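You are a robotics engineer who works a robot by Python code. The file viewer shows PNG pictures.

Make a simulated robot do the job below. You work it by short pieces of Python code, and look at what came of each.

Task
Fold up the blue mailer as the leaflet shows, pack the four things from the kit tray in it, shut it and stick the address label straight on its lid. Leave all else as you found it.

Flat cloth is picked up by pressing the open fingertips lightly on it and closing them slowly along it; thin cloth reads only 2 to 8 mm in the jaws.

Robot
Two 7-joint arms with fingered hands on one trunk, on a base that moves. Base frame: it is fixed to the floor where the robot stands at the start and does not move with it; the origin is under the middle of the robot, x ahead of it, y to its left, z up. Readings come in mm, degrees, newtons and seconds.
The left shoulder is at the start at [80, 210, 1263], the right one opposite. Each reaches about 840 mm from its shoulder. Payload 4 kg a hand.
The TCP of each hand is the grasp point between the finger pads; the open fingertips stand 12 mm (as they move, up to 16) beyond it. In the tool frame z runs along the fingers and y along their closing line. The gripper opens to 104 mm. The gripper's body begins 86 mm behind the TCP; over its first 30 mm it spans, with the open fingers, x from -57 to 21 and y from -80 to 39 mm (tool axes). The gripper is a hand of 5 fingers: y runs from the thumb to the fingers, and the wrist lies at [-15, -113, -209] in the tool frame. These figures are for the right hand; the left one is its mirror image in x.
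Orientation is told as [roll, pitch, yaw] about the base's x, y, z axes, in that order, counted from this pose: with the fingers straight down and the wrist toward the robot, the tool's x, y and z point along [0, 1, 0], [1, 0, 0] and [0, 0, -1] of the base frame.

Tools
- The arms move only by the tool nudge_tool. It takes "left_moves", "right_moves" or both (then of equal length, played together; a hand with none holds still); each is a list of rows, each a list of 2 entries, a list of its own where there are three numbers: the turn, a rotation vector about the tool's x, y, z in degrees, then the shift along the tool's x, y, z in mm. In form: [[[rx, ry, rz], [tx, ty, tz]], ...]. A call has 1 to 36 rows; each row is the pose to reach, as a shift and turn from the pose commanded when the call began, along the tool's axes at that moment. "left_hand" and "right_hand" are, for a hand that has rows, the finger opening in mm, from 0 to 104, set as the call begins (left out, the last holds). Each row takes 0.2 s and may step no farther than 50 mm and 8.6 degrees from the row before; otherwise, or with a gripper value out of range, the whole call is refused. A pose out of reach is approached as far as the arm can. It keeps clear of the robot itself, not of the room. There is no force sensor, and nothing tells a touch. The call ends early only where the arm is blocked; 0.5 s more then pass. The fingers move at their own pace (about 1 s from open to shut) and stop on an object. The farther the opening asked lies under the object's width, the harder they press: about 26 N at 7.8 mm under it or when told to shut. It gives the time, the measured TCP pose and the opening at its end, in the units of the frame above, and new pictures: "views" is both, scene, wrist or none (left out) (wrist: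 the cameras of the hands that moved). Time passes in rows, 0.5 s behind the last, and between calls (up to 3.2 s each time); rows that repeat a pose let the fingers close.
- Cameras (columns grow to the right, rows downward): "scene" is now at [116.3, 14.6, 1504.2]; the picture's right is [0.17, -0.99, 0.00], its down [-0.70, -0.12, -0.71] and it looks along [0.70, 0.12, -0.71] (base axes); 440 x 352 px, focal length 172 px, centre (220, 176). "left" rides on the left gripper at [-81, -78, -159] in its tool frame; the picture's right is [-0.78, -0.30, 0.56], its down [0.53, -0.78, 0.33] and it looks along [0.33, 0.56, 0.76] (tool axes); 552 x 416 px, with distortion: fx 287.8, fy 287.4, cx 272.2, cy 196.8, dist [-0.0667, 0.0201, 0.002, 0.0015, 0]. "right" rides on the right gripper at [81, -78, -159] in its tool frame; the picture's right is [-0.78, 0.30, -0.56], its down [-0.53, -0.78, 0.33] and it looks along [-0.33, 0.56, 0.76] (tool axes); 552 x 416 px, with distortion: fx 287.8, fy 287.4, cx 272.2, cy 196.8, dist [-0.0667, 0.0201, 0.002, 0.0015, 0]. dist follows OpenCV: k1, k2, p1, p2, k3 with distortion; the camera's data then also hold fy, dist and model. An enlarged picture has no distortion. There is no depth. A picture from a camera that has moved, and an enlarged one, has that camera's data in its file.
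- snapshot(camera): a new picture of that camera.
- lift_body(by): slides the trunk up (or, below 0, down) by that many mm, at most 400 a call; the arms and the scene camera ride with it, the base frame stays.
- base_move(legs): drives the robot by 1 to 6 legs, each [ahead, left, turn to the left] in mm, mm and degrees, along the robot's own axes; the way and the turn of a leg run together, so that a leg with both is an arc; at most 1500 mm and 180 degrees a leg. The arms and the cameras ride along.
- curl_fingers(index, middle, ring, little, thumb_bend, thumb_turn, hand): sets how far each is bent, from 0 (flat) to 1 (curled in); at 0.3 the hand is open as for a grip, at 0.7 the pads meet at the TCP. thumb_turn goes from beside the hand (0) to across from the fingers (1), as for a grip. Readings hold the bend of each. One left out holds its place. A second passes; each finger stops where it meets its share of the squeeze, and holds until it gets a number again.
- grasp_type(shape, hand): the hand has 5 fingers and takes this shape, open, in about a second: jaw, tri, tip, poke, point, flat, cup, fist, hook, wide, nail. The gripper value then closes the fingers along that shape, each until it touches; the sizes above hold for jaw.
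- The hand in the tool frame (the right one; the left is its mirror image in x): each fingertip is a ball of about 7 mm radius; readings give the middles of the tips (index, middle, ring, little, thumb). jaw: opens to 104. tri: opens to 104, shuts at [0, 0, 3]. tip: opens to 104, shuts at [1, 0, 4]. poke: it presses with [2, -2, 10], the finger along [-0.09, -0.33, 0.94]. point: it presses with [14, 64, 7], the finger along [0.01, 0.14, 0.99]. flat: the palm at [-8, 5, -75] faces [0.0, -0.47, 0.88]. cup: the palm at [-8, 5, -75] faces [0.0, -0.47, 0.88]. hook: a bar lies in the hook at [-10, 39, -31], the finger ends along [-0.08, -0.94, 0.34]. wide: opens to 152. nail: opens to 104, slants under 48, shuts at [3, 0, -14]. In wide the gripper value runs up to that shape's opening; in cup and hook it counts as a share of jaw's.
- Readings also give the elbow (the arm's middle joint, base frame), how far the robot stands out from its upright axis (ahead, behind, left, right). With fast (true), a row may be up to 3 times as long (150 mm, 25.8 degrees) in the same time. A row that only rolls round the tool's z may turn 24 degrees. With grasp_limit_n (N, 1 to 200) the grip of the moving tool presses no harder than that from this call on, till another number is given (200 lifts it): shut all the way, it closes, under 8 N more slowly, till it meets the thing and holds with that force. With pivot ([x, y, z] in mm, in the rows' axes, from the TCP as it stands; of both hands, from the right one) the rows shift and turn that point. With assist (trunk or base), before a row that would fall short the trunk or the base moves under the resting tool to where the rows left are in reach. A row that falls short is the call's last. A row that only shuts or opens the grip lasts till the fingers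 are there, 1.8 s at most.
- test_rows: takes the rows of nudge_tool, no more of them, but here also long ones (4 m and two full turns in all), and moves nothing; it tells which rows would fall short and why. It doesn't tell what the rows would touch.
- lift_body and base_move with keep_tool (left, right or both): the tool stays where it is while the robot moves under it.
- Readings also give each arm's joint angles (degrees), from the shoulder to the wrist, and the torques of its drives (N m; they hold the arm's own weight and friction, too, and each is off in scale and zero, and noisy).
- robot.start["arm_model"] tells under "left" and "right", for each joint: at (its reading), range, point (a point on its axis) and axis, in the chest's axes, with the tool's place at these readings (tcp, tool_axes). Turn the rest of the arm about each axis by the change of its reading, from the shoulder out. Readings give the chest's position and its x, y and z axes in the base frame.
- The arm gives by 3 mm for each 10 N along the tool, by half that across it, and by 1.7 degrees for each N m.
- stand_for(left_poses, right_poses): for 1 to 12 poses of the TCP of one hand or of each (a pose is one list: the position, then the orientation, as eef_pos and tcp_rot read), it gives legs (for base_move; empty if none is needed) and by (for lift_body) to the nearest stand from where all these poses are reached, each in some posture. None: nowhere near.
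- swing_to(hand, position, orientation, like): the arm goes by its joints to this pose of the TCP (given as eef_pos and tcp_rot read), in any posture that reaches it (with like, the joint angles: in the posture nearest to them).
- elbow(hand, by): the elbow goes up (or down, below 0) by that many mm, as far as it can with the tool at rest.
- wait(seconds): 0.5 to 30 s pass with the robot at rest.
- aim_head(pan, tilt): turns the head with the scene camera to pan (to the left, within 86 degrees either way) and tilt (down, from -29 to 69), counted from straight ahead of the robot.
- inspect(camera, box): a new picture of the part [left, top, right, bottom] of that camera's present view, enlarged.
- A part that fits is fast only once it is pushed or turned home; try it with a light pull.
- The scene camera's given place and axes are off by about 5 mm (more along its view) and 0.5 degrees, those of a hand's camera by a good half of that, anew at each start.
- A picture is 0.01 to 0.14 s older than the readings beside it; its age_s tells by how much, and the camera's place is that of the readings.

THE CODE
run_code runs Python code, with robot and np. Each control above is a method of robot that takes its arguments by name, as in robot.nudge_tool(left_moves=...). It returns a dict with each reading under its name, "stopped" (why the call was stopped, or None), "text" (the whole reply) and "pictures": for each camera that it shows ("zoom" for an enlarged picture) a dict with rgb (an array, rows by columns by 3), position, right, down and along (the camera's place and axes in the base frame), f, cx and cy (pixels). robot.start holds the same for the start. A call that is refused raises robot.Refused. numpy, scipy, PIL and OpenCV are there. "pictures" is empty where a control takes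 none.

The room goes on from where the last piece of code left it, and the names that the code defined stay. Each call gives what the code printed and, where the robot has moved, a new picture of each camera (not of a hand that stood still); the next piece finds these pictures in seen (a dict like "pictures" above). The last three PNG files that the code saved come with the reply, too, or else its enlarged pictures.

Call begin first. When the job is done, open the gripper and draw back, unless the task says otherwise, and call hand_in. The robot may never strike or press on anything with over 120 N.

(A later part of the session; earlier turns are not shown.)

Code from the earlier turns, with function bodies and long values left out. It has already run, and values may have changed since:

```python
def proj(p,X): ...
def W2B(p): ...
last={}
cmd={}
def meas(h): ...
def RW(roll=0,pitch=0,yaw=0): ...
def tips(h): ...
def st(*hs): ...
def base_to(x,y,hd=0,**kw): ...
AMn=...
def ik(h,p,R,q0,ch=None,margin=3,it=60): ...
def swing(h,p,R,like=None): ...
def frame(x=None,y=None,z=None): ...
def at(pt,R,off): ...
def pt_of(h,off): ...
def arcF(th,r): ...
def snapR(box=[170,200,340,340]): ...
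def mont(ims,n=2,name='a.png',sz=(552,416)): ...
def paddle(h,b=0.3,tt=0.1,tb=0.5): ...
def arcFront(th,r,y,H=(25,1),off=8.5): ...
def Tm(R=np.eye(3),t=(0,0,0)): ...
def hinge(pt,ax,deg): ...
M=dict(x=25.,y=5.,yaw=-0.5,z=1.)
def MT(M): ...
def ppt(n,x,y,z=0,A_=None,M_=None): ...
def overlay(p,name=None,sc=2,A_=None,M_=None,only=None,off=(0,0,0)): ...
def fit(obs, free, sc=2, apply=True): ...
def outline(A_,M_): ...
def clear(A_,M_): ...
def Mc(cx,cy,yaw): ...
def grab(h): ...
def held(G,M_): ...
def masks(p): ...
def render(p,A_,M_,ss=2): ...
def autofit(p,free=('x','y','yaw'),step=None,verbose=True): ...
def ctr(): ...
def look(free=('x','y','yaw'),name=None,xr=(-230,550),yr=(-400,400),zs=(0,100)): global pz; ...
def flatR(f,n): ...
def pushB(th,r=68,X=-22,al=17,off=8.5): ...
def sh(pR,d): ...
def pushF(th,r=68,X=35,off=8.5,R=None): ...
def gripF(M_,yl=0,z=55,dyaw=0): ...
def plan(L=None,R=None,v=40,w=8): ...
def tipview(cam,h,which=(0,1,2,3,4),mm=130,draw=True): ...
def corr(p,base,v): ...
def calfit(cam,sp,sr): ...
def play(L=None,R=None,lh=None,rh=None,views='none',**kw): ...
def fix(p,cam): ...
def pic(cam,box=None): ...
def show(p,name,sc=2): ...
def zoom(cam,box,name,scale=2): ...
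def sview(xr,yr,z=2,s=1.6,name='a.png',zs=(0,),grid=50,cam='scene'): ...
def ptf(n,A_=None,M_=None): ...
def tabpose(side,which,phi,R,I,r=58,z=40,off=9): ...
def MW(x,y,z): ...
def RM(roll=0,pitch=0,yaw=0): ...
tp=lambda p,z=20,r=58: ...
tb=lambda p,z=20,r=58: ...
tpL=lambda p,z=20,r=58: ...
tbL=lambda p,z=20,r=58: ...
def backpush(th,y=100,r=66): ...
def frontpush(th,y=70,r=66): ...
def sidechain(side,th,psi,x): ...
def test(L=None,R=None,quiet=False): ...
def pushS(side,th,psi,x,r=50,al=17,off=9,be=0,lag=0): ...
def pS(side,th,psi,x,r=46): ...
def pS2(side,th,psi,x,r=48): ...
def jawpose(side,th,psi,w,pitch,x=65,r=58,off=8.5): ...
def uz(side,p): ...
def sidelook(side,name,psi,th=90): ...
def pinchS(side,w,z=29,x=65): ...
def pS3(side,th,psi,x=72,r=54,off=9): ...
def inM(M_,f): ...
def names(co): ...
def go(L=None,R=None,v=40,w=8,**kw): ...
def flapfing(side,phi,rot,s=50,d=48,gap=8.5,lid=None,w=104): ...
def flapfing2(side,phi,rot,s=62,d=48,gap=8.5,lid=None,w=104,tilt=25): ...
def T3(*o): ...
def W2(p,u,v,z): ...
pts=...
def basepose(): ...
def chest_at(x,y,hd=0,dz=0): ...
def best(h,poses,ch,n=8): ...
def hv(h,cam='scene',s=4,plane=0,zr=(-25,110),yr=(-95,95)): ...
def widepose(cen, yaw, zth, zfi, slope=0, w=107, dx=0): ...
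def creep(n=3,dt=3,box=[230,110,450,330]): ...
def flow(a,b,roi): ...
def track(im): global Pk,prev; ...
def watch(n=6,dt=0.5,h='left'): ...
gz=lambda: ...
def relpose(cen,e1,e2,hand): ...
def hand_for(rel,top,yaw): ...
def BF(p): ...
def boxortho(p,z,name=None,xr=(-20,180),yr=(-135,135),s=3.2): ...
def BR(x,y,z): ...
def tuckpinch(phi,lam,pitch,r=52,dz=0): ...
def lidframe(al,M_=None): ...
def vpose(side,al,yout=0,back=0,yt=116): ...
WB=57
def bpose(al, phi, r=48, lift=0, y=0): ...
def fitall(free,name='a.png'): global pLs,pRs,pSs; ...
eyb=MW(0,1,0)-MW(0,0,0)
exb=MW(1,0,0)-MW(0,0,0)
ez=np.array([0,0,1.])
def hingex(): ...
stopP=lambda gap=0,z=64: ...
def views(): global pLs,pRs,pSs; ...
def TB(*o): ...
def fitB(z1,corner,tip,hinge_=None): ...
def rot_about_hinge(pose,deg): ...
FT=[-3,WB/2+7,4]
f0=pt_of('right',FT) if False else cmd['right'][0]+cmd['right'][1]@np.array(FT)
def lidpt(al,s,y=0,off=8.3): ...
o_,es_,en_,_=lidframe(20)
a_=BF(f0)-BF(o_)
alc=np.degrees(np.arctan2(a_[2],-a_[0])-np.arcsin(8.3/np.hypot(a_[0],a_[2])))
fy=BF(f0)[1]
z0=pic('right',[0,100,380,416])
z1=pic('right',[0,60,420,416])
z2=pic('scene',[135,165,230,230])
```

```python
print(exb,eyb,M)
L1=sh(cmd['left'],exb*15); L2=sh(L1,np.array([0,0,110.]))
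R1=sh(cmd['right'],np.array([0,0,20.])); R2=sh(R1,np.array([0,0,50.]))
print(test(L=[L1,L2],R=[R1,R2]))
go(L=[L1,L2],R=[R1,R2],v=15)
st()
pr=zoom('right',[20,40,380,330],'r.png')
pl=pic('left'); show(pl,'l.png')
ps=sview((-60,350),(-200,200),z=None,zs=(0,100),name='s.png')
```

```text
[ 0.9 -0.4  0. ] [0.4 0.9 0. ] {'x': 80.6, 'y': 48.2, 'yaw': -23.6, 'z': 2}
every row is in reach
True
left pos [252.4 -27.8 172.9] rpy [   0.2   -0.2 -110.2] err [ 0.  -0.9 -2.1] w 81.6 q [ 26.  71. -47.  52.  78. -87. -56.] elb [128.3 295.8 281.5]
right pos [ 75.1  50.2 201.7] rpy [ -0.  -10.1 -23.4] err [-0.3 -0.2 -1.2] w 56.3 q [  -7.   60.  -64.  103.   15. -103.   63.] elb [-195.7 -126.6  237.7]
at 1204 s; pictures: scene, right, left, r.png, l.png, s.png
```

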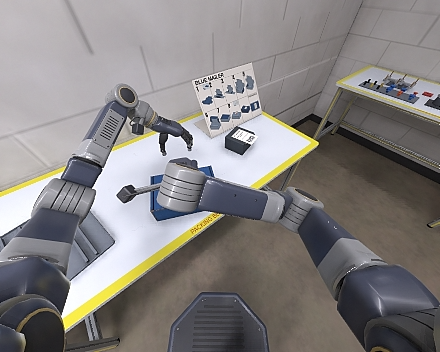

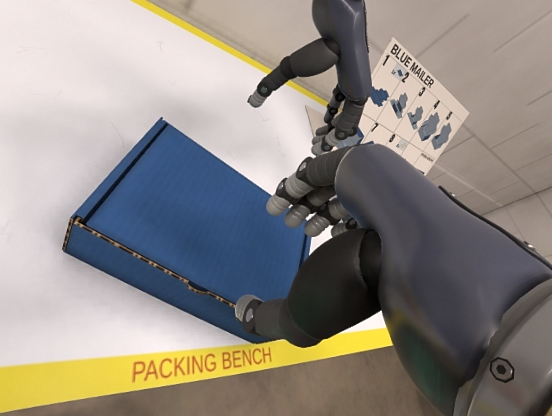

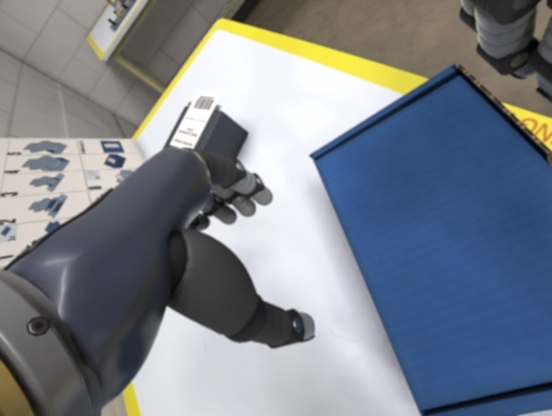

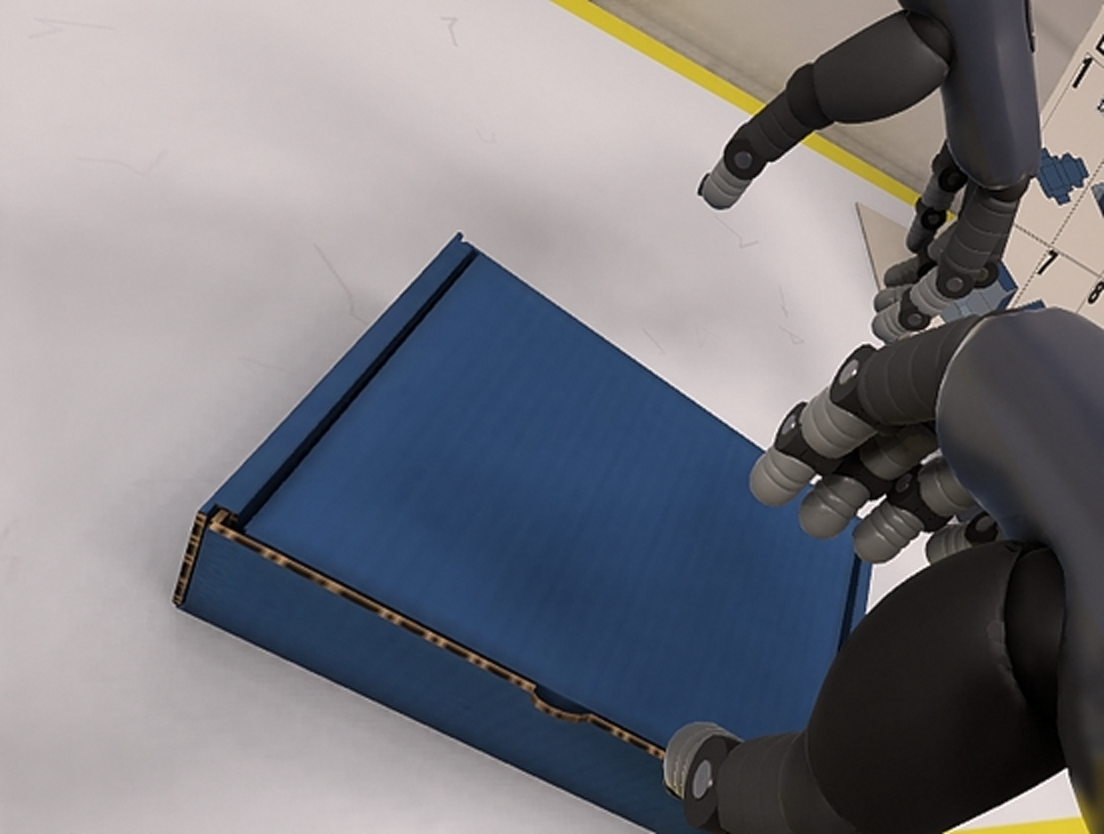

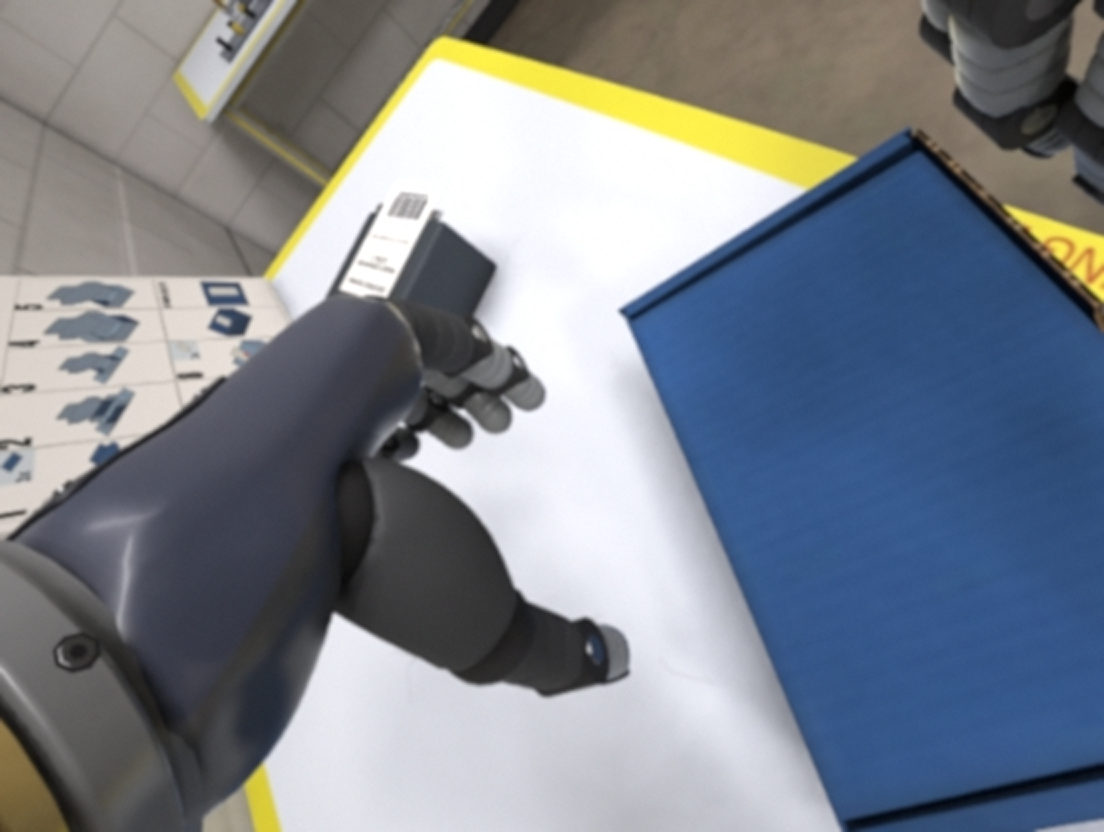

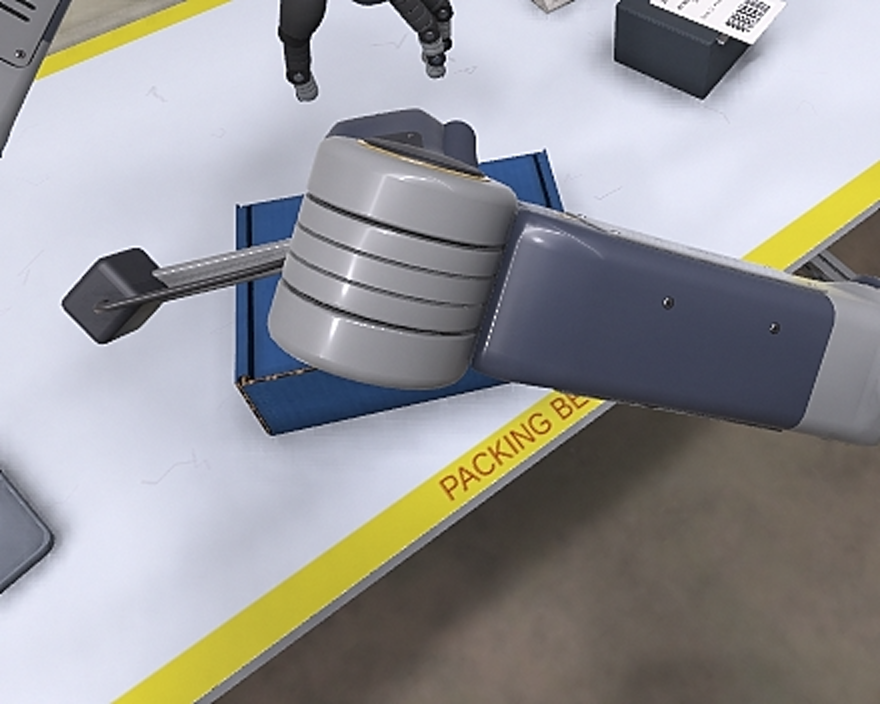

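```python
pS=zoom('scene',[212,116,272,164],'s.png')
pL=zoom('left',[150,85,260,168],'l.png')
pS2=zoom('scene',[205,85,270,137],'s2.png')
```

```text
at 1204 s; pictures: s.png, l.png, s2.png
```

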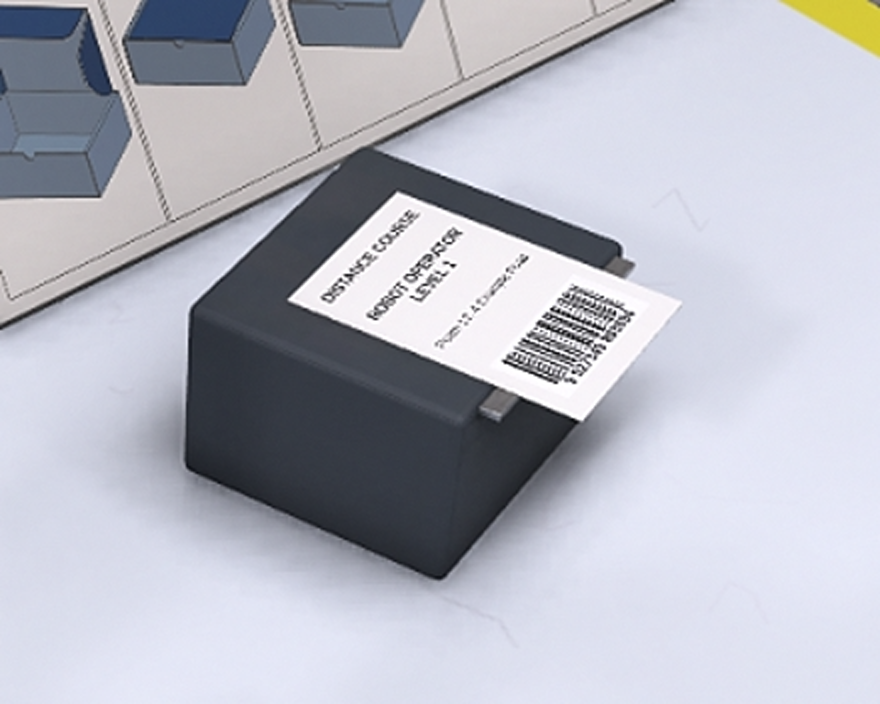

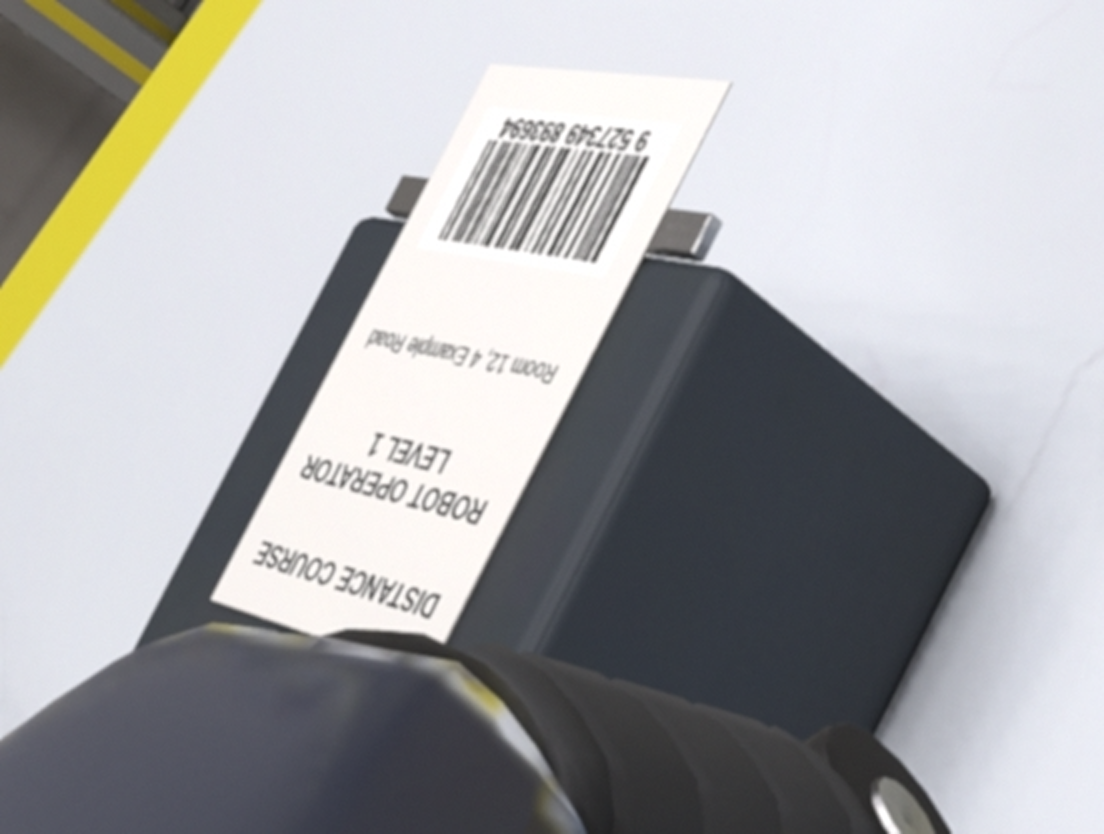

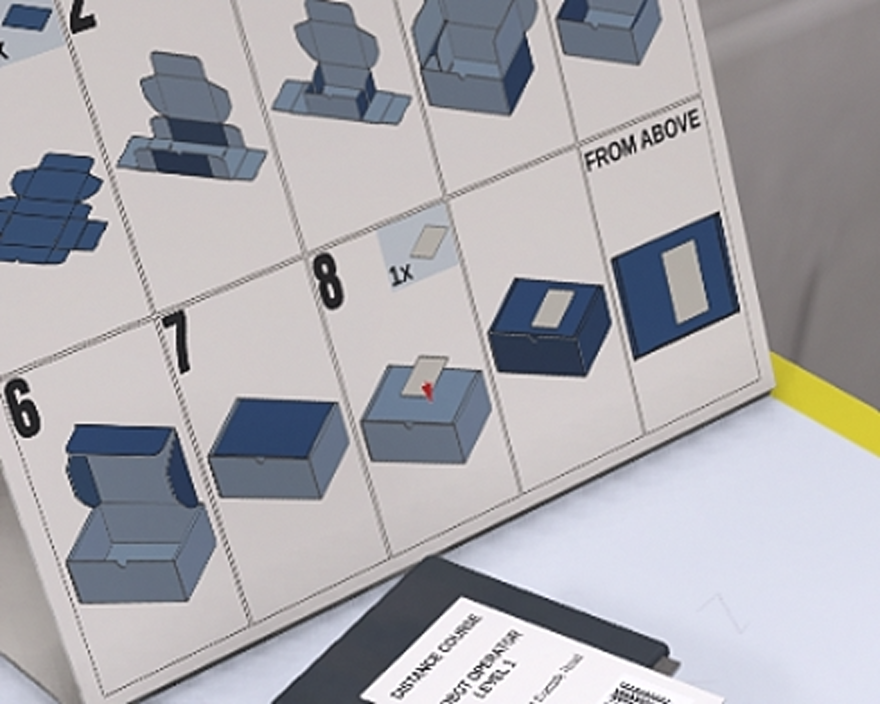

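```python
import cv2
fl=T3((pS,582,421),(pL,733,82)); fr=T3((pS,682,302),(pL,490,65)); br=T3((pS,398,192),(pL,211,599))
print(fl,fr,br)
pf=zoom('scene',[247,98,263,114],'s2.png')
print(pf['rgb'].shape)
```

```text
(array([ 174.1, -372.6,   77.2]), [0.3, 0.3]) (array([ 197.4, -444.4,   77.9]), [0.5, 0.5]) (array([ 305.6, -410.4,   77.9]), [0.5, 0.5])
(352, 440, 3)
at 1204 s; pictures: s2.png
```

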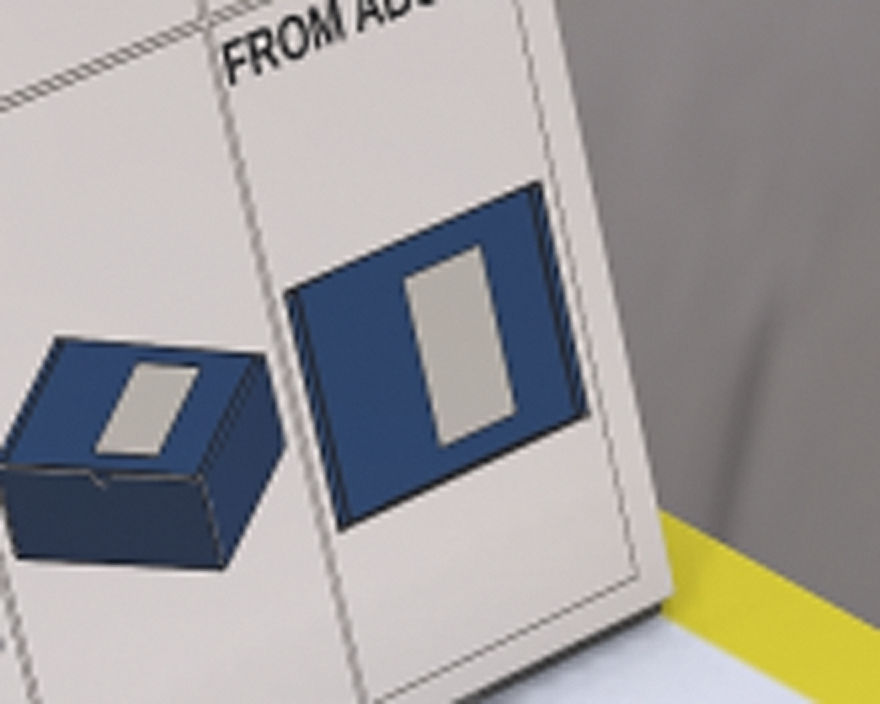

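```python
Hh=cv2.getPerspectiveTransform(np.float32([[285,291],[541,181],[588,414],[341,531]]),np.float32([[159.5,123],[159.5,-123],[0,-123],[0,123]]))
lab=cv2.perspectiveTransform(np.float32([[[404,279],[480,245],[515,411],[441,447]]]),Hh)[0]
print(lab,lab.mean(0))
a=fr[0]-fl[0]; b=br[0]-fr[0]
print(np.linalg.norm(a),np.linalg.norm(b),np.degrees(np.arctan2(b[1],b[0])),np.degrees(np.arctan2(a[1],a[0]))+90)
print(T3((pS,494,407),(pL,700,228)), T3((pS,466,415),(pL,722,272)))
print(basepose(), last['chest_position'] if 'chest_position' in last else list(last.keys()))
```

```text
[[136.   18.8]
 [136.5 -55.3]
 [ 23.7 -55.4]
 [ 22.9  18.7]] [ 79.8 -18.3]
75.50472385008142 113.39023419435213 17.44335761997006 17.97869375506353
(array([ 197. , -354.5,   77. ]), [0.6, 0.6]) (array([ 200.7, -345.3,   75.1]), [1.2, 1.2])
(array([-337.6,  233.6]), np.float64(-38.300000000000004)) ['stopped', 'clock', 'left_eef_pos', 'left_tcp_rot', 'left_grip_width', 'left_shape', 'left_bend', 'left_fingertips', 'left_joint angles', 'left_joint torques', 'left_elbow', 'right_eef_pos', 'right_tcp_rot', 'right_grip_width', 'right_shape', 'right_bend', 'right_fingertips', 'right_joint angles', 'right_joint torques', 'right_elbow', 'trunk travel left (down, up)', 'robot x, y, heading', 'stands out', 'chest position', 'chest axes', 'head pan, tilt', "left joints allow a turn about the tool's z of", "right joints allow a turn about the tool's z of", 'left hand out of reach, approached as far as the arm can', 'right hand out of reach, approached as far as the arm can']
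at 1204 s; pictures: none, as the robot has not moved
```

```python
def SUP(t,yaw):
    c,s=np.cos(np.radians(yaw)),np.sin(np.radians(yaw)); ct,stt=np.cos(np.radians(t)),np.sin(np.radians(t))
    return frame(y=[-c*stt,-s*stt,-ct],z=[c*ct,s*ct,-stt])
LU=np.array([np.cos(np.radians(17.6)),np.sin(np.radians(17.6)),0]); LV=np.array([-LU[1],LU[0],0])
LF=(fl[0]+fr[0])/2; LF[2]=77.5
pk=LF+LU*11
print(pk)
for (bx,by,hd,dz) in [(-400,-330,0,0),(-350,-300,0,0),(-330,-250,0,0),(-330,-250,0,80),(-400,-330,17,0),(-350,-150,-20,0),(-300,-150,0,50)]:
    ch=chest_at(bx,by,hd,dz)
    print((bx,by,hd,dz),best('right',[(pk,SUP(0,17.6)),(pk,SUP(10,17.6)),(pk,RW(0,-65,17.6))],ch,n=10))
pp=MW(34,-18,110)
print()
for (bx,by,hd,dz) in [(-337.5,233.5,-38.4,0),(-400,330,-24,0),(-350,350,-24,50),(-350,400,-24,100),(-400,250,-24,100),(-380,200,0,100)]:
    ch=chest_at(bx,by,hd,dz)
    print((bx,by,hd,dz),best('right',[(pp,SUP(15,-23.6)),(pp,SUP(30,-23.6)),(pp,RW(0,-60,-23.6))],ch,n=10))
```

```text
[ 196.3 -405.2   77.5]
(-400, -330, 0, 0) [None, (13, [23, 92, -130, 93, -151, 37, 98]), (34, [-68, 43, 113, 77, -101, 60, 51])]
(-350, -300, 0, 0) [None, (4, [33, 89, -128, 104, -160, 43, 98]), (60, [-5, -6, 1, 86, -31, 26, 31])]
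(-330, -250, 0, 0) [None, (3, [72, 27, -93, 109, -161, 64, 13]), (56, [-10, -10, 14, 89, -42, 32, 45])]
(-330, -250, 0, 80) [(7, [67, -15, -55, 96, -157, 44, -46]), None, (60, [-7, -6, 13, 70, -33, 45, 31])]
(-400, -330, 17, 0) [(9, [47, 88, -138, 106, -4, -49, -59]), (19, [51, 88, -128, 106, 19, -44, -83]), (58, [-7, -8, 17, 87, -23, 25, 26])]
(-350, -150, -20, 0) [(20, [38, 26, -61, 88, -144, 49, -17]), (34, [36, 77, -112, 88, -130, 30, 37]), (66, [6, 12, -8, 68, -58, 42, 60])]
(-300, -150, 0, 50) [(25, [-7, -10, 26, 103, -139, 53, -48]), (12, [-3, -4, 22, 105, -152, 67, -39]), (57, [-15, -9, 40, 76, -51, 55, 54])]

(-337.5, 233.5, -38.4, 0) [(25, [-11, 96, -122, 93, -128, 63, 108]), (11, [-19, 111, -136, 85, -89, 46, 89]), (39, [11, 38, -105, 87, -63, -76, 104])]
(-400, 330, -24, 0) [(36, [22, 86, -111, 93, 43, -63, -90]), (12, [15, 51, -59, 84, -152, 94, 46]), (42, [45, 36, -105, 88, -70, -58, 107])]
(-350, 350, -24, 50) [(25, [27, 84, -122, 99, 33, -59, -80]), (38, [30, 81, -109, 93, 56, -64, -105]), (15, [-92, 39, 123, 87, -75, 37, 37])]
(-350, 400, -24, 100) [(18, [31, 80, -129, 91, 26, -48, -79]), (12, [23, 93, -135, 86, -114, 37, 82]), (22, [-85, 25, 114, 74, -61, 38, 32])]
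(-400, 250, -24, 100) [(25, [4, 77, -122, 80, 35, -61, -73]), (37, [7, 76, -110, 75, 56, -62, -97]), (17, [-90, 42, 115, 65, -49, 42, 2])]
(-380, 200, 0, 100) [(21, [28, 73, -126, 101, 26, -77, -57]), (32, [35, 72, -115, 99, 43, -73, -77]), (7, [-100, 42, 135, 80, -32, 44, -4])]
at 1204 s; pictures: none, as the robot has not moved
```

```python
def track(h,poses,q0,ch):
    q=np.array(q0,float); rg=AMn[h]['rg']; mg=999
    for p,R in poses:
        q,ok=ik(h,p,R,q,ch)
        if not ok: return None,q
        mg=min(mg,np.min(np.minimum(q-rg[:,0],rg[:,1]-q)))
    return mg,q
q0=[36,77,-112,88,-130,30,37]
res=[]
for hd in (-35,-25,-15):
  for bx in (-400,-350,-300):
    for by in (-200,-150,-100,-50):
      for dz in (0,60):
        ch=chest_at(bx,by,hd,dz)
        mg,q=track('right',[(pk-LU*80+[0,0,60],SUP(0,17.6)),(pk-LU*60,SUP(0,17.6)),(pk,SUP(0,17.6))],q0,ch)
        if mg: res.append((round(mg),bx,by,hd,dz,np.round(q).astype(int).tolist()))
res.sort(key=lambda r:-r[0])
for r in res[:10]: print(r)
res=[]
for hd in (-60,-50,-40,-25):
  for bx in (-400,-350,-300,-260):
    for by in (250,330,400,480):
      for dz in (0,80):
        ch=chest_at(bx,by,hd,dz)
        mg,q=track('right',[(pp+[0,0,60],SUP(5,-23.6)),(pp+[0,0,20],SUP(20,-23.6)),(pp,SUP(30,-23.6))],q0,ch)
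        if mg: res.append((round(mg),bx,by,hd,dz,np.round(q).astype(int).tolist()))
res.sort(key=lambda r:-r[0])
print()
for r in res[:14]: print(r)
print(last['stands out'])
```

```text
(38, -400, -50, -35, 0, [15, 69, -99, 51, -70, 21, -38])
(31, -400, -150, -35, 0, [5, 77, -116, 60, -113, 9, 27])
(29, -300, -100, -35, 0, [30, 73, -114, 82, -130, 14, 28])
(28, -350, -100, -35, 0, [18, 79, -119, 71, -115, 7, 25])
(28, -400, -100, -15, 0, [44, 75, -115, 78, -130, 11, 33])
(27, -400, -100, -25, 0, [25, 80, -120, 68, -114, 6, 27])
(27, -350, -100, -25, 0, [37, 74, -114, 80, -132, 13, 32])
(25, -400, -150, -35, 60, [0, 72, -122, 50, -120, 1, 36])
(25, -350, -100, -35, 60, [14, 72, -122, 61, -123, 1, 31])
(24, -400, -100, -25, 60, [21, 72, -123, 59, -123, 0, 34])

(29, -350, 480, -60, 0, [-14, 81, -91, 43, -105, 62, 23])
(28, -400, 480, -50, 0, [-8, 81, -89, 40, -106, 62, 24])
(26, -300, 480, -60, 0, [-3, 82, -94, 60, -107, 62, 30])
(24, -260, 480, -60, 0, [5, 83, -97, 71, -108, 62, 34])
(24, -350, 480, -50, 0, [3, 81, -93, 58, -108, 63, 33])
(24, -400, 480, -40, 0, [9, 81, -93, 56, -108, 63, 34])
(23, -400, 400, -60, 0, [-29, 80, -83, 33, -112, 64, 28])
(21, -300, 480, -50, 0, [13, 82, -96, 72, -110, 63, 38])
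(20, -350, 480, -60, 80, [-18, 73, -92, 35, -106, 53, 20])
(20, -350, 480, -40, 0, [19, 82, -95, 71, -111, 64, 40])
(19, -350, 400, -60, 0, [-16, 78, -87, 54, -115, 67, 37])
(19, -400, 400, -50, 0, [-11, 78, -86, 50, -116, 67, 38])
(19, -400, 480, -50, 80, [-13, 73, -90, 31, -108, 54, 21])
(19, -260, 480, -50, 0, [20, 83, -98, 82, -111, 63, 41])
[691.0, 270.0, 417.0, 281.0]
at 1204 s; pictures: none, as the robot has not moved
```

```python
q0=[30,81,-109,93,56,-64,-105]
res=[]
for hd in (-20,-10,0,10,20):
  for bx in (-450,-400,-350,-300):
    for by in (-300,-250,-200,-150):
      for dz in (0,-60):
        ch=chest_at(bx,by,hd,dz)
        mg,q=track('right',[(pk-LU*80+[0,0,60],SUP(0,17.6)),(pk-LU*60,SUP(0,17.6)),(pk,SUP(0,17.6))],q0,ch)
        if mg: res.append((round(mg),bx,by,hd,dz,np.round(q).astype(int).tolist()))
res.sort(key=lambda r:-r[0])
for r in res[:14]: print(r)
res=[]
for hd in (-50,-38,-25):
  for bx in (-400,-350,-300):
    for by in (200,250,300,350):
      for dz in (-60,0,60):
        ch=chest_at(bx,by,hd,dz)
        mg,q=track('right',[(pp+[0,0,60],SUP(5,-23.6)),(pp+[0,0,20],SUP(20,-23.6)),(pp,SUP(30,-23.6))],q0,ch)
        if mg: res.append((round(mg),bx,by,hd,dz,np.round(q).astype(int).tolist()))
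res.sort(key=lambda r:-r[0])
print()
for r in res[:24]: print(r)
```

```text
(37, -450, -300, -20, 0, [4, 73, -110, 64, 28, -26, -111])
(37, -450, -300, -20, -60, [6, 81, -108, 70, 38, -30, -116])
(37, -400, -300, -20, -60, [12, 80, -108, 84, 28, -37, -109])
(36, -450, -250, -20, 0, [11, 74, -111, 65, 31, -21, -117])
(36, -400, -250, -20, -60, [20, 80, -109, 85, 31, -32, -115])
(36, -450, -300, -10, -60, [21, 81, -109, 81, 30, -35, -109])
(35, -450, -250, -20, -60, [13, 82, -110, 72, 42, -26, -122])
(35, -400, -200, -20, -60, [27, 81, -110, 85, 36, -26, -123])
(35, -450, -250, -10, -60, [29, 81, -110, 82, 33, -30, -115])
(34, -450, -200, -20, -60, [18, 84, -112, 72, 49, -20, -130])
(34, -450, -300, -10, 0, [19, 73, -111, 75, 20, -31, -104])
(34, -450, -300, 0, -60, [36, 81, -111, 91, 24, -38, -104])
(34, -450, -250, 0, -60, [45, 81, -111, 92, 27, -32, -111])
(33, -450, -200, -20, 0, [16, 76, -114, 65, 38, -16, -124])

(44, -400, 200, -50, 60, [-34, 75, -95, 49, 61, -65, -116])
(42, -400, 250, -50, 60, [-27, 76, -97, 51, 63, -63, -120])
(42, -400, 300, -50, 60, [-22, 77, -99, 51, 67, -60, -125])
(42, -350, 200, -50, 60, [-26, 75, -97, 65, 56, -69, -106])
(41, -400, 200, -50, 0, [-32, 81, -93, 53, 64, -72, -116])
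(41, -400, 200, -38, 60, [-18, 75, -98, 62, 58, -69, -106])
(40, -400, 250, -50, 0, [-25, 82, -95, 55, 66, -69, -120])
(40, -400, 300, -50, 0, [-20, 83, -96, 55, 69, -67, -126])
(40, -400, 350, -50, 0, [-15, 84, -98, 54, 72, -64, -132])
(40, -400, 350, -50, 60, [-17, 78, -101, 49, 70, -58, -132])
(40, -350, 250, -50, 0, [-18, 83, -97, 71, 64, -72, -112])
(40, -350, 250, -50, 60, [-19, 76, -100, 67, 59, -66, -111])
(40, -400, 250, -38, 60, [-11, 77, -101, 65, 60, -66, -110])
(39, -350, 300, -50, 0, [-12, 85, -99, 72, 67, -68, -117])
(39, -350, 300, -50, 60, [-13, 78, -103, 67, 62, -62, -116])
(39, -350, 350, -50, 60, [-8, 80, -105, 66, 66, -58, -122])
(39, -300, 300, -50, 0, [-4, 85, -101, 85, 64, -70, -110])
(39, -400, 250, -38, 0, [-9, 83, -97, 69, 64, -72, -111])
(39, -400, 300, -38, 60, [-5, 78, -103, 65, 63, -62, -114])
(38, -350, 200, -50, 0, [-25, 81, -94, 70, 61, -75, -107])
(38, -350, 350, -50, 0, [-6, 86, -102, 70, 71, -64, -123])
(38, -300, 250, -50, 60, [-12, 76, -103, 81, 54, -69, -103])
(38, -400, 200, -38, 0, [-16, 82, -95, 67, 62, -75, -107])
(38, -400, 300, -38, 0, [-3, 85, -100, 70, 67, -68, -116])
at 1204 s; pictures: none, as the robot has not moved
```

```python
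Lw=[(cmd['left'][0]+[0,0,60],cmd['left'][1]),(np.array([215,150,270.]),RW(0,-20,-80))]
print(test(L=Lw))
go(L=Lw,v=35)
Rw1=[(np.array([50,-120,280.]),RW(0,-25,-23.6))]
print(test(R=Rw1)); go(R=Rw1,v=35,rh=30)
tp=(np.array([50,-150,270.]),SUP(5,-10))
q,ok=ik('right',*tp,[-10,83,-97,70,60,-65,-110],None); print(q,ok)
st()
```

```text
every row is in reach
True
every row is in reach
True
[  43.2   98.2  -93.1  114.9   56.6  -51.9 -121.4] True
left pos [215.3 148.5 268.6] rpy [  0.  -20.2 -79.9] err [ 0.3 -1.5 -1.4] w 81.6 q [ 62.  50. -35. 103.  79. -91. -27.] elb [ 52.7 444.5 188. ]
right pos [  49.9 -118.6  279. ] rpy [  0.1 -24.9 -23.4] err [-0.1  1.4 -1. ] w 30.2 q [ 24.  59. -59. 116.  19. -88.  44.] elb [-301.4 -210.9  230.9]
at 1208 s; pictures: scene, right, left
```

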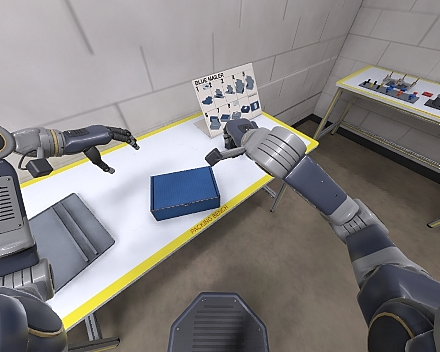

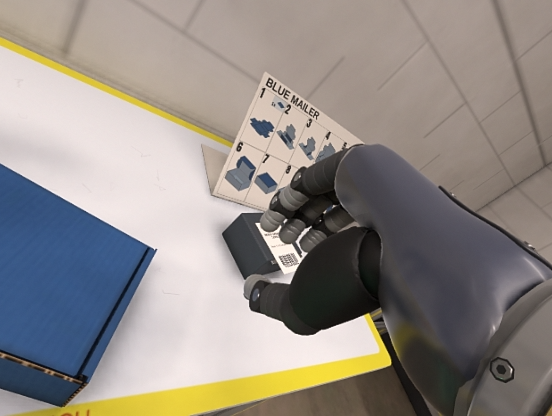

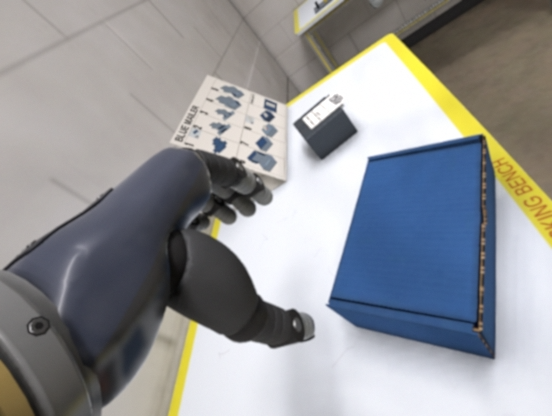

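```python
pb1=zoom('scene',[140,155,230,227],'s.png')
pb2=zoom('left',[255,125,552,365],'l.png')
```

```text
at 1208 s; pictures: s.png, l.png
```

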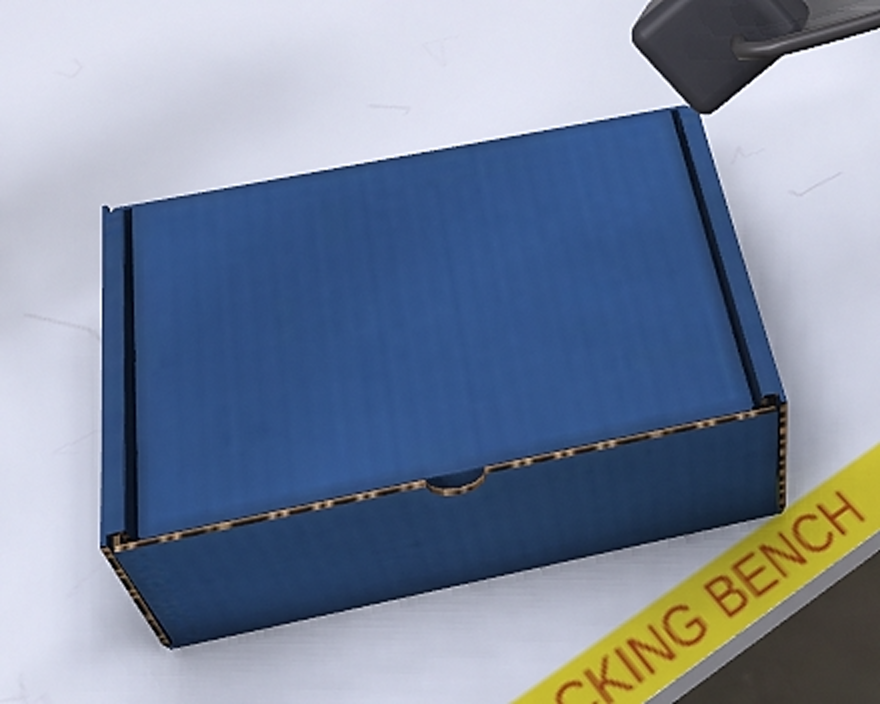

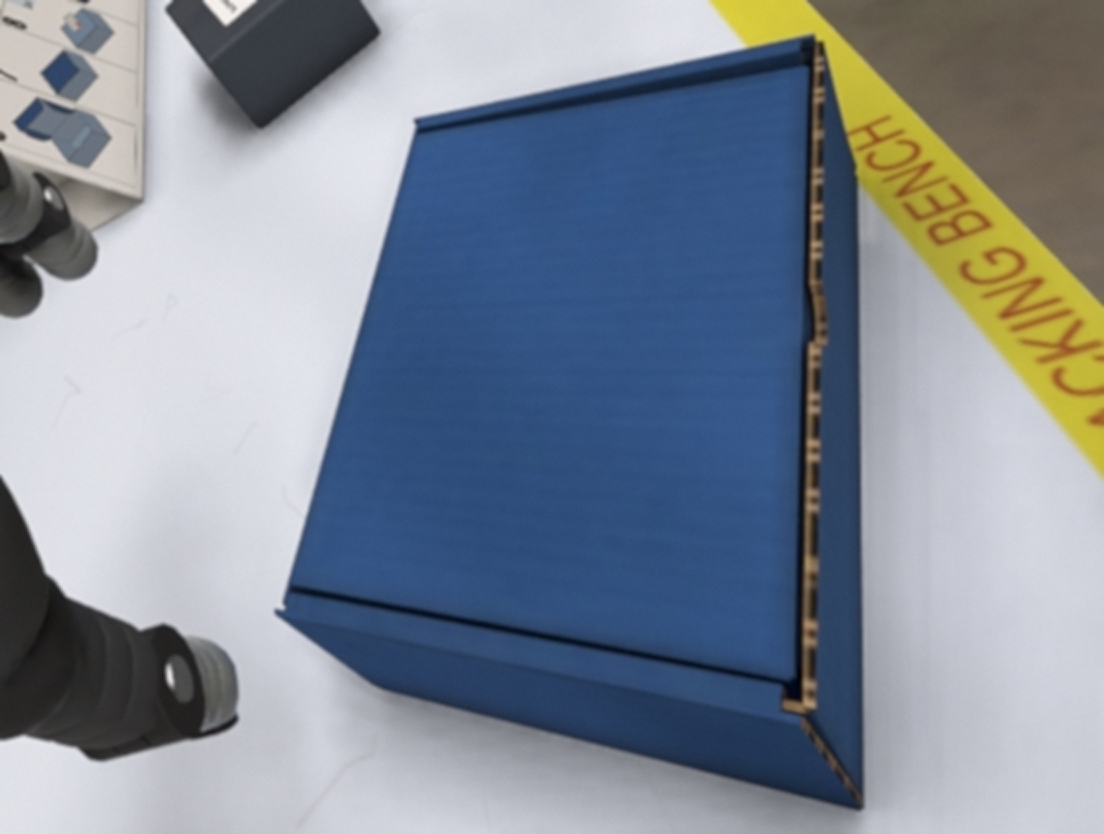

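```python
cs={'lidFL':((138,539),(795,679)),'lidBL':((133,206),(291,587)),'lidFR':((753,407),(808,66)),'lidBR':((672,110),(417,133)),'outBL':((104,206),(275,611)),'botFL':((171,648),(863,807)),'botFR':((783,512),(857,172))}
CB={}
for k,(a,b) in cs.items():
    X,res=T3((pb1,*a),(pb2,*b)); CB[k]=X; print(k,X,BF(X),res)
r=swing('right',*tp,like=q); st()
```

```text
lidFL [130.7 148.4  79.6] [  5.8 111.9  79.6] [1.0, 1.0]
lidBL [274.1  85.   82.9] [162.5 111.2  82.9] [0.3, 0.3]
lidFR [ 39.4 -57.6  80.6] [   4.6 -113.5   80.6] [0.8, 0.8]
lidBR [ 179.8 -121.4   85.5] [ 158.8 -115.7   85.5] [0.8, 0.8]
outBL [279.9  94.3  85.2] [164.2 122.1  85.2] [1.0, 1.0]
botFL [133.8 157.9  -1. ] [  4.8 121.8  -1. ] [0.7, 0.7]
botFR [ 32.5 -67.4   2.1] [   2.3 -125.2    2.1] [1.3, 1.3]
left pos [215.4 147.9 267.4] rpy [  0.  -20.2 -79.9] err [ 0.4 -2.1 -2.6] w 81.6 q [ 62.  51. -35. 103.  79. -91. -27.] elb [ 54.3 446.2 185.1]
right pos [  50.3 -150.8  269.9] rpy [  0.2  84.9 170.2] err [ 0.3 -0.8 -0.1] w 30.0 q [  44.   98.  -92.  116.   57.  -52. -122.] elb [-387.1 -279.1  431.6]
at 1212 s; pictures: scene, right
```

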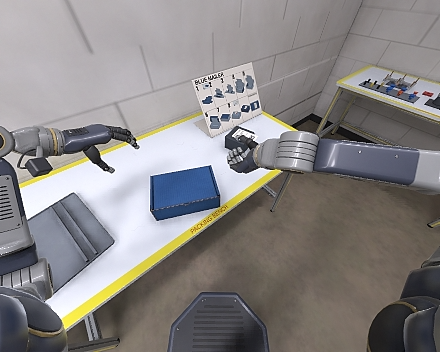

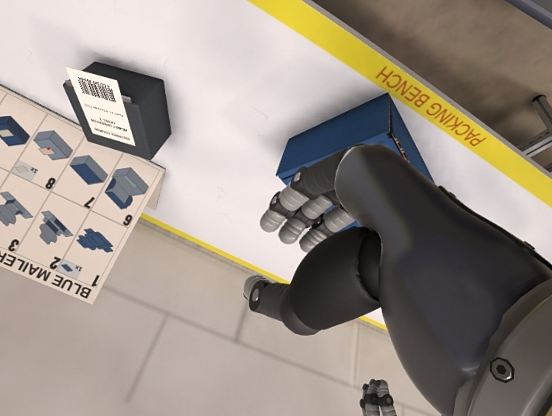

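```python
M_closed=dict(M)
r=base_to(-430,-270,-20); st()
print(cmd['right'][0],cmd['left'][0])
ap=(pk-LU*90+[0,0,70],SUP(0,17.6))
print(test(R=[ap,(pk-LU*50,SUP(0,17.6)),(pk,SUP(0,17.6))]))
```

```text
base [-436.1 -271.9] -21.400000000000002 None
left pos [ 113.7 -193.3  268.1] rpy [ -0.2 -20.2 -62.9] err [0. 0. 0.] w 81.6 q [ 62.  51. -35. 103.  79. -91. -27.] elb [-127.4   47.7  187.2]
right pos [  43.4 -526.6  269.3] rpy [  -0.8   85.  -173.8] err [0. 0. 0.] w 30.0 q [  44.   98.  -92.  116.   57.  -52. -122.] elb [-336.  -773.   434.7]
[  43.4 -526.6  269.3] [ 113.7 -193.3  268.1]
every row is in reach
True
at 1216 s; pictures: scene, right, left
```

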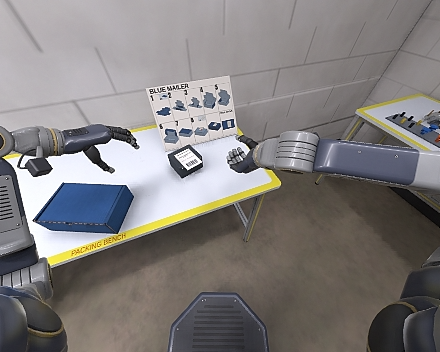

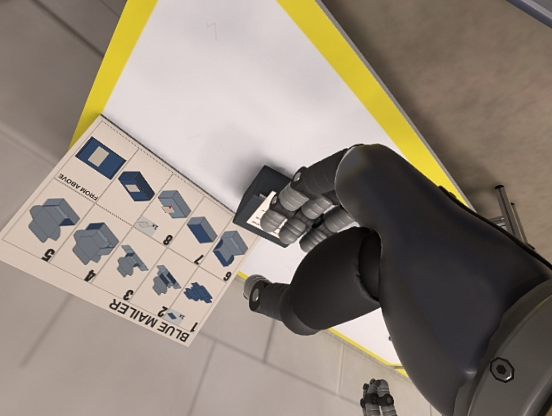

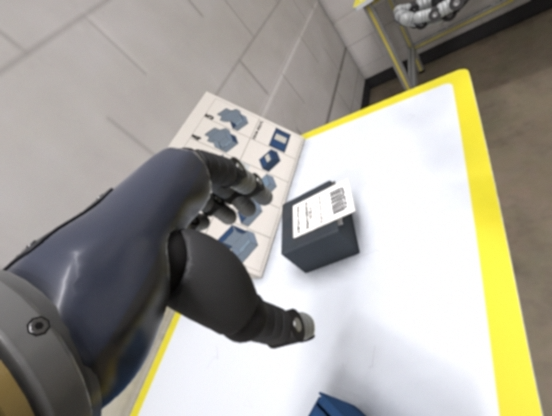

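```python
Lv=(np.array([170,-235,165.]),RW(0,-42,-72))
R1=(pk-LU*90+[0,0,70],SUP(0,17.6)); R2=(pk-LU*60,SUP(0,17.6))
print(test(L=[Lv],R=[R1,R2]))
go(L=[Lv],R=[R1,R2],v=30); st()
def around(cam,pts,name,pad=10):
    p=pic(cam); uv=proj(p,W2B(np.array(pts,float))); H,Wd=p['rgb'].shape[:2]
    b=[max(0,uv[:,0].min()-pad),max(0,uv[:,1].min()-pad),min(Wd,uv[:,0].max()+pad),min(H,uv[:,1].max()+pad)]
    return zoom(cam,b,name)
pts=[LF+LV*50,LF-LV*50,LF+LU*125+LV*50,LF+LU*125-LV*50,LF-LU*120+[0,0,-50],LF-LU*120+[0,0,50]]
pS=around('scene',pts,'s.png',3); pL=around('left',pts,'l.png',5); pR=around('right',pts[:4]+[LF-LU*50],'r.png',5)
```

```text
Traceback (most recent call last):
  File "code217", line 3, in <module>
    print(test(L=[Lv],R=[R1,R2]))
          ~~~~^^^^^^^^^^^^^^^^^^
  File "code86", line 5, in test
    r=robot.test_rows(**a); t=' | '.join(l for l in r['text'].split('\n') if 'fingertips at' not in l)
Refused: give rows for one hand, or as many for the one as for the other
at 1216 s; pictures: none, as the robot has not moved
```

```python
print(test(L=[Lv,Lv],R=[R1,R2]))
go(L=[Lv,Lv],R=[R1,R2],v=30); st()
def around(cam,pts,name,pad=10):
    p=pic(cam); uv=proj(p,W2B(np.array(pts,float))); H,Wd=p['rgb'].shape[:2]
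    b=[max(0,uv[:,0].min()-pad),max(0,uv[:,1].min()-pad),min(Wd,uv[:,0].max()+pad),min(H,uv[:,1].max()+pad)]
    return zoom(cam,b,name)
pts=[LF+LV*50,LF-LV*50,LF+LU*125+LV*50,LF+LU*125-LV*50,LF-LU*120+[0,0,-50],LF-LU*120+[0,0,50]]
pS=around('scene',pts,'s.png',3); pL=around('left',pts,'l.png',5); pR=around('right',pts[:4]+[LF-LU*50],'r.png',5)
```

```text
every row is in reach
True
left pos [ 170.5 -233.6  165.1] rpy [  0.  -42.  -71.8] err [0.5 1.4 0.1] w 81.6 q [ 55.  34. -31.  80.  92. -78. -68.] elb [-165.9  -12.6  129.2]
right pos [ 138.1 -423.4   79.6] rpy [  60.9   89.7 -101.6] err [-0.9 -0.1  2.1] w 30.0 q [  20.   68. -107.   83.   20.  -33. -117.] elb [-246.1 -694.6  280.1]
at 1219 s; pictures: scene, right, left, s.png, l.png, r.png
```

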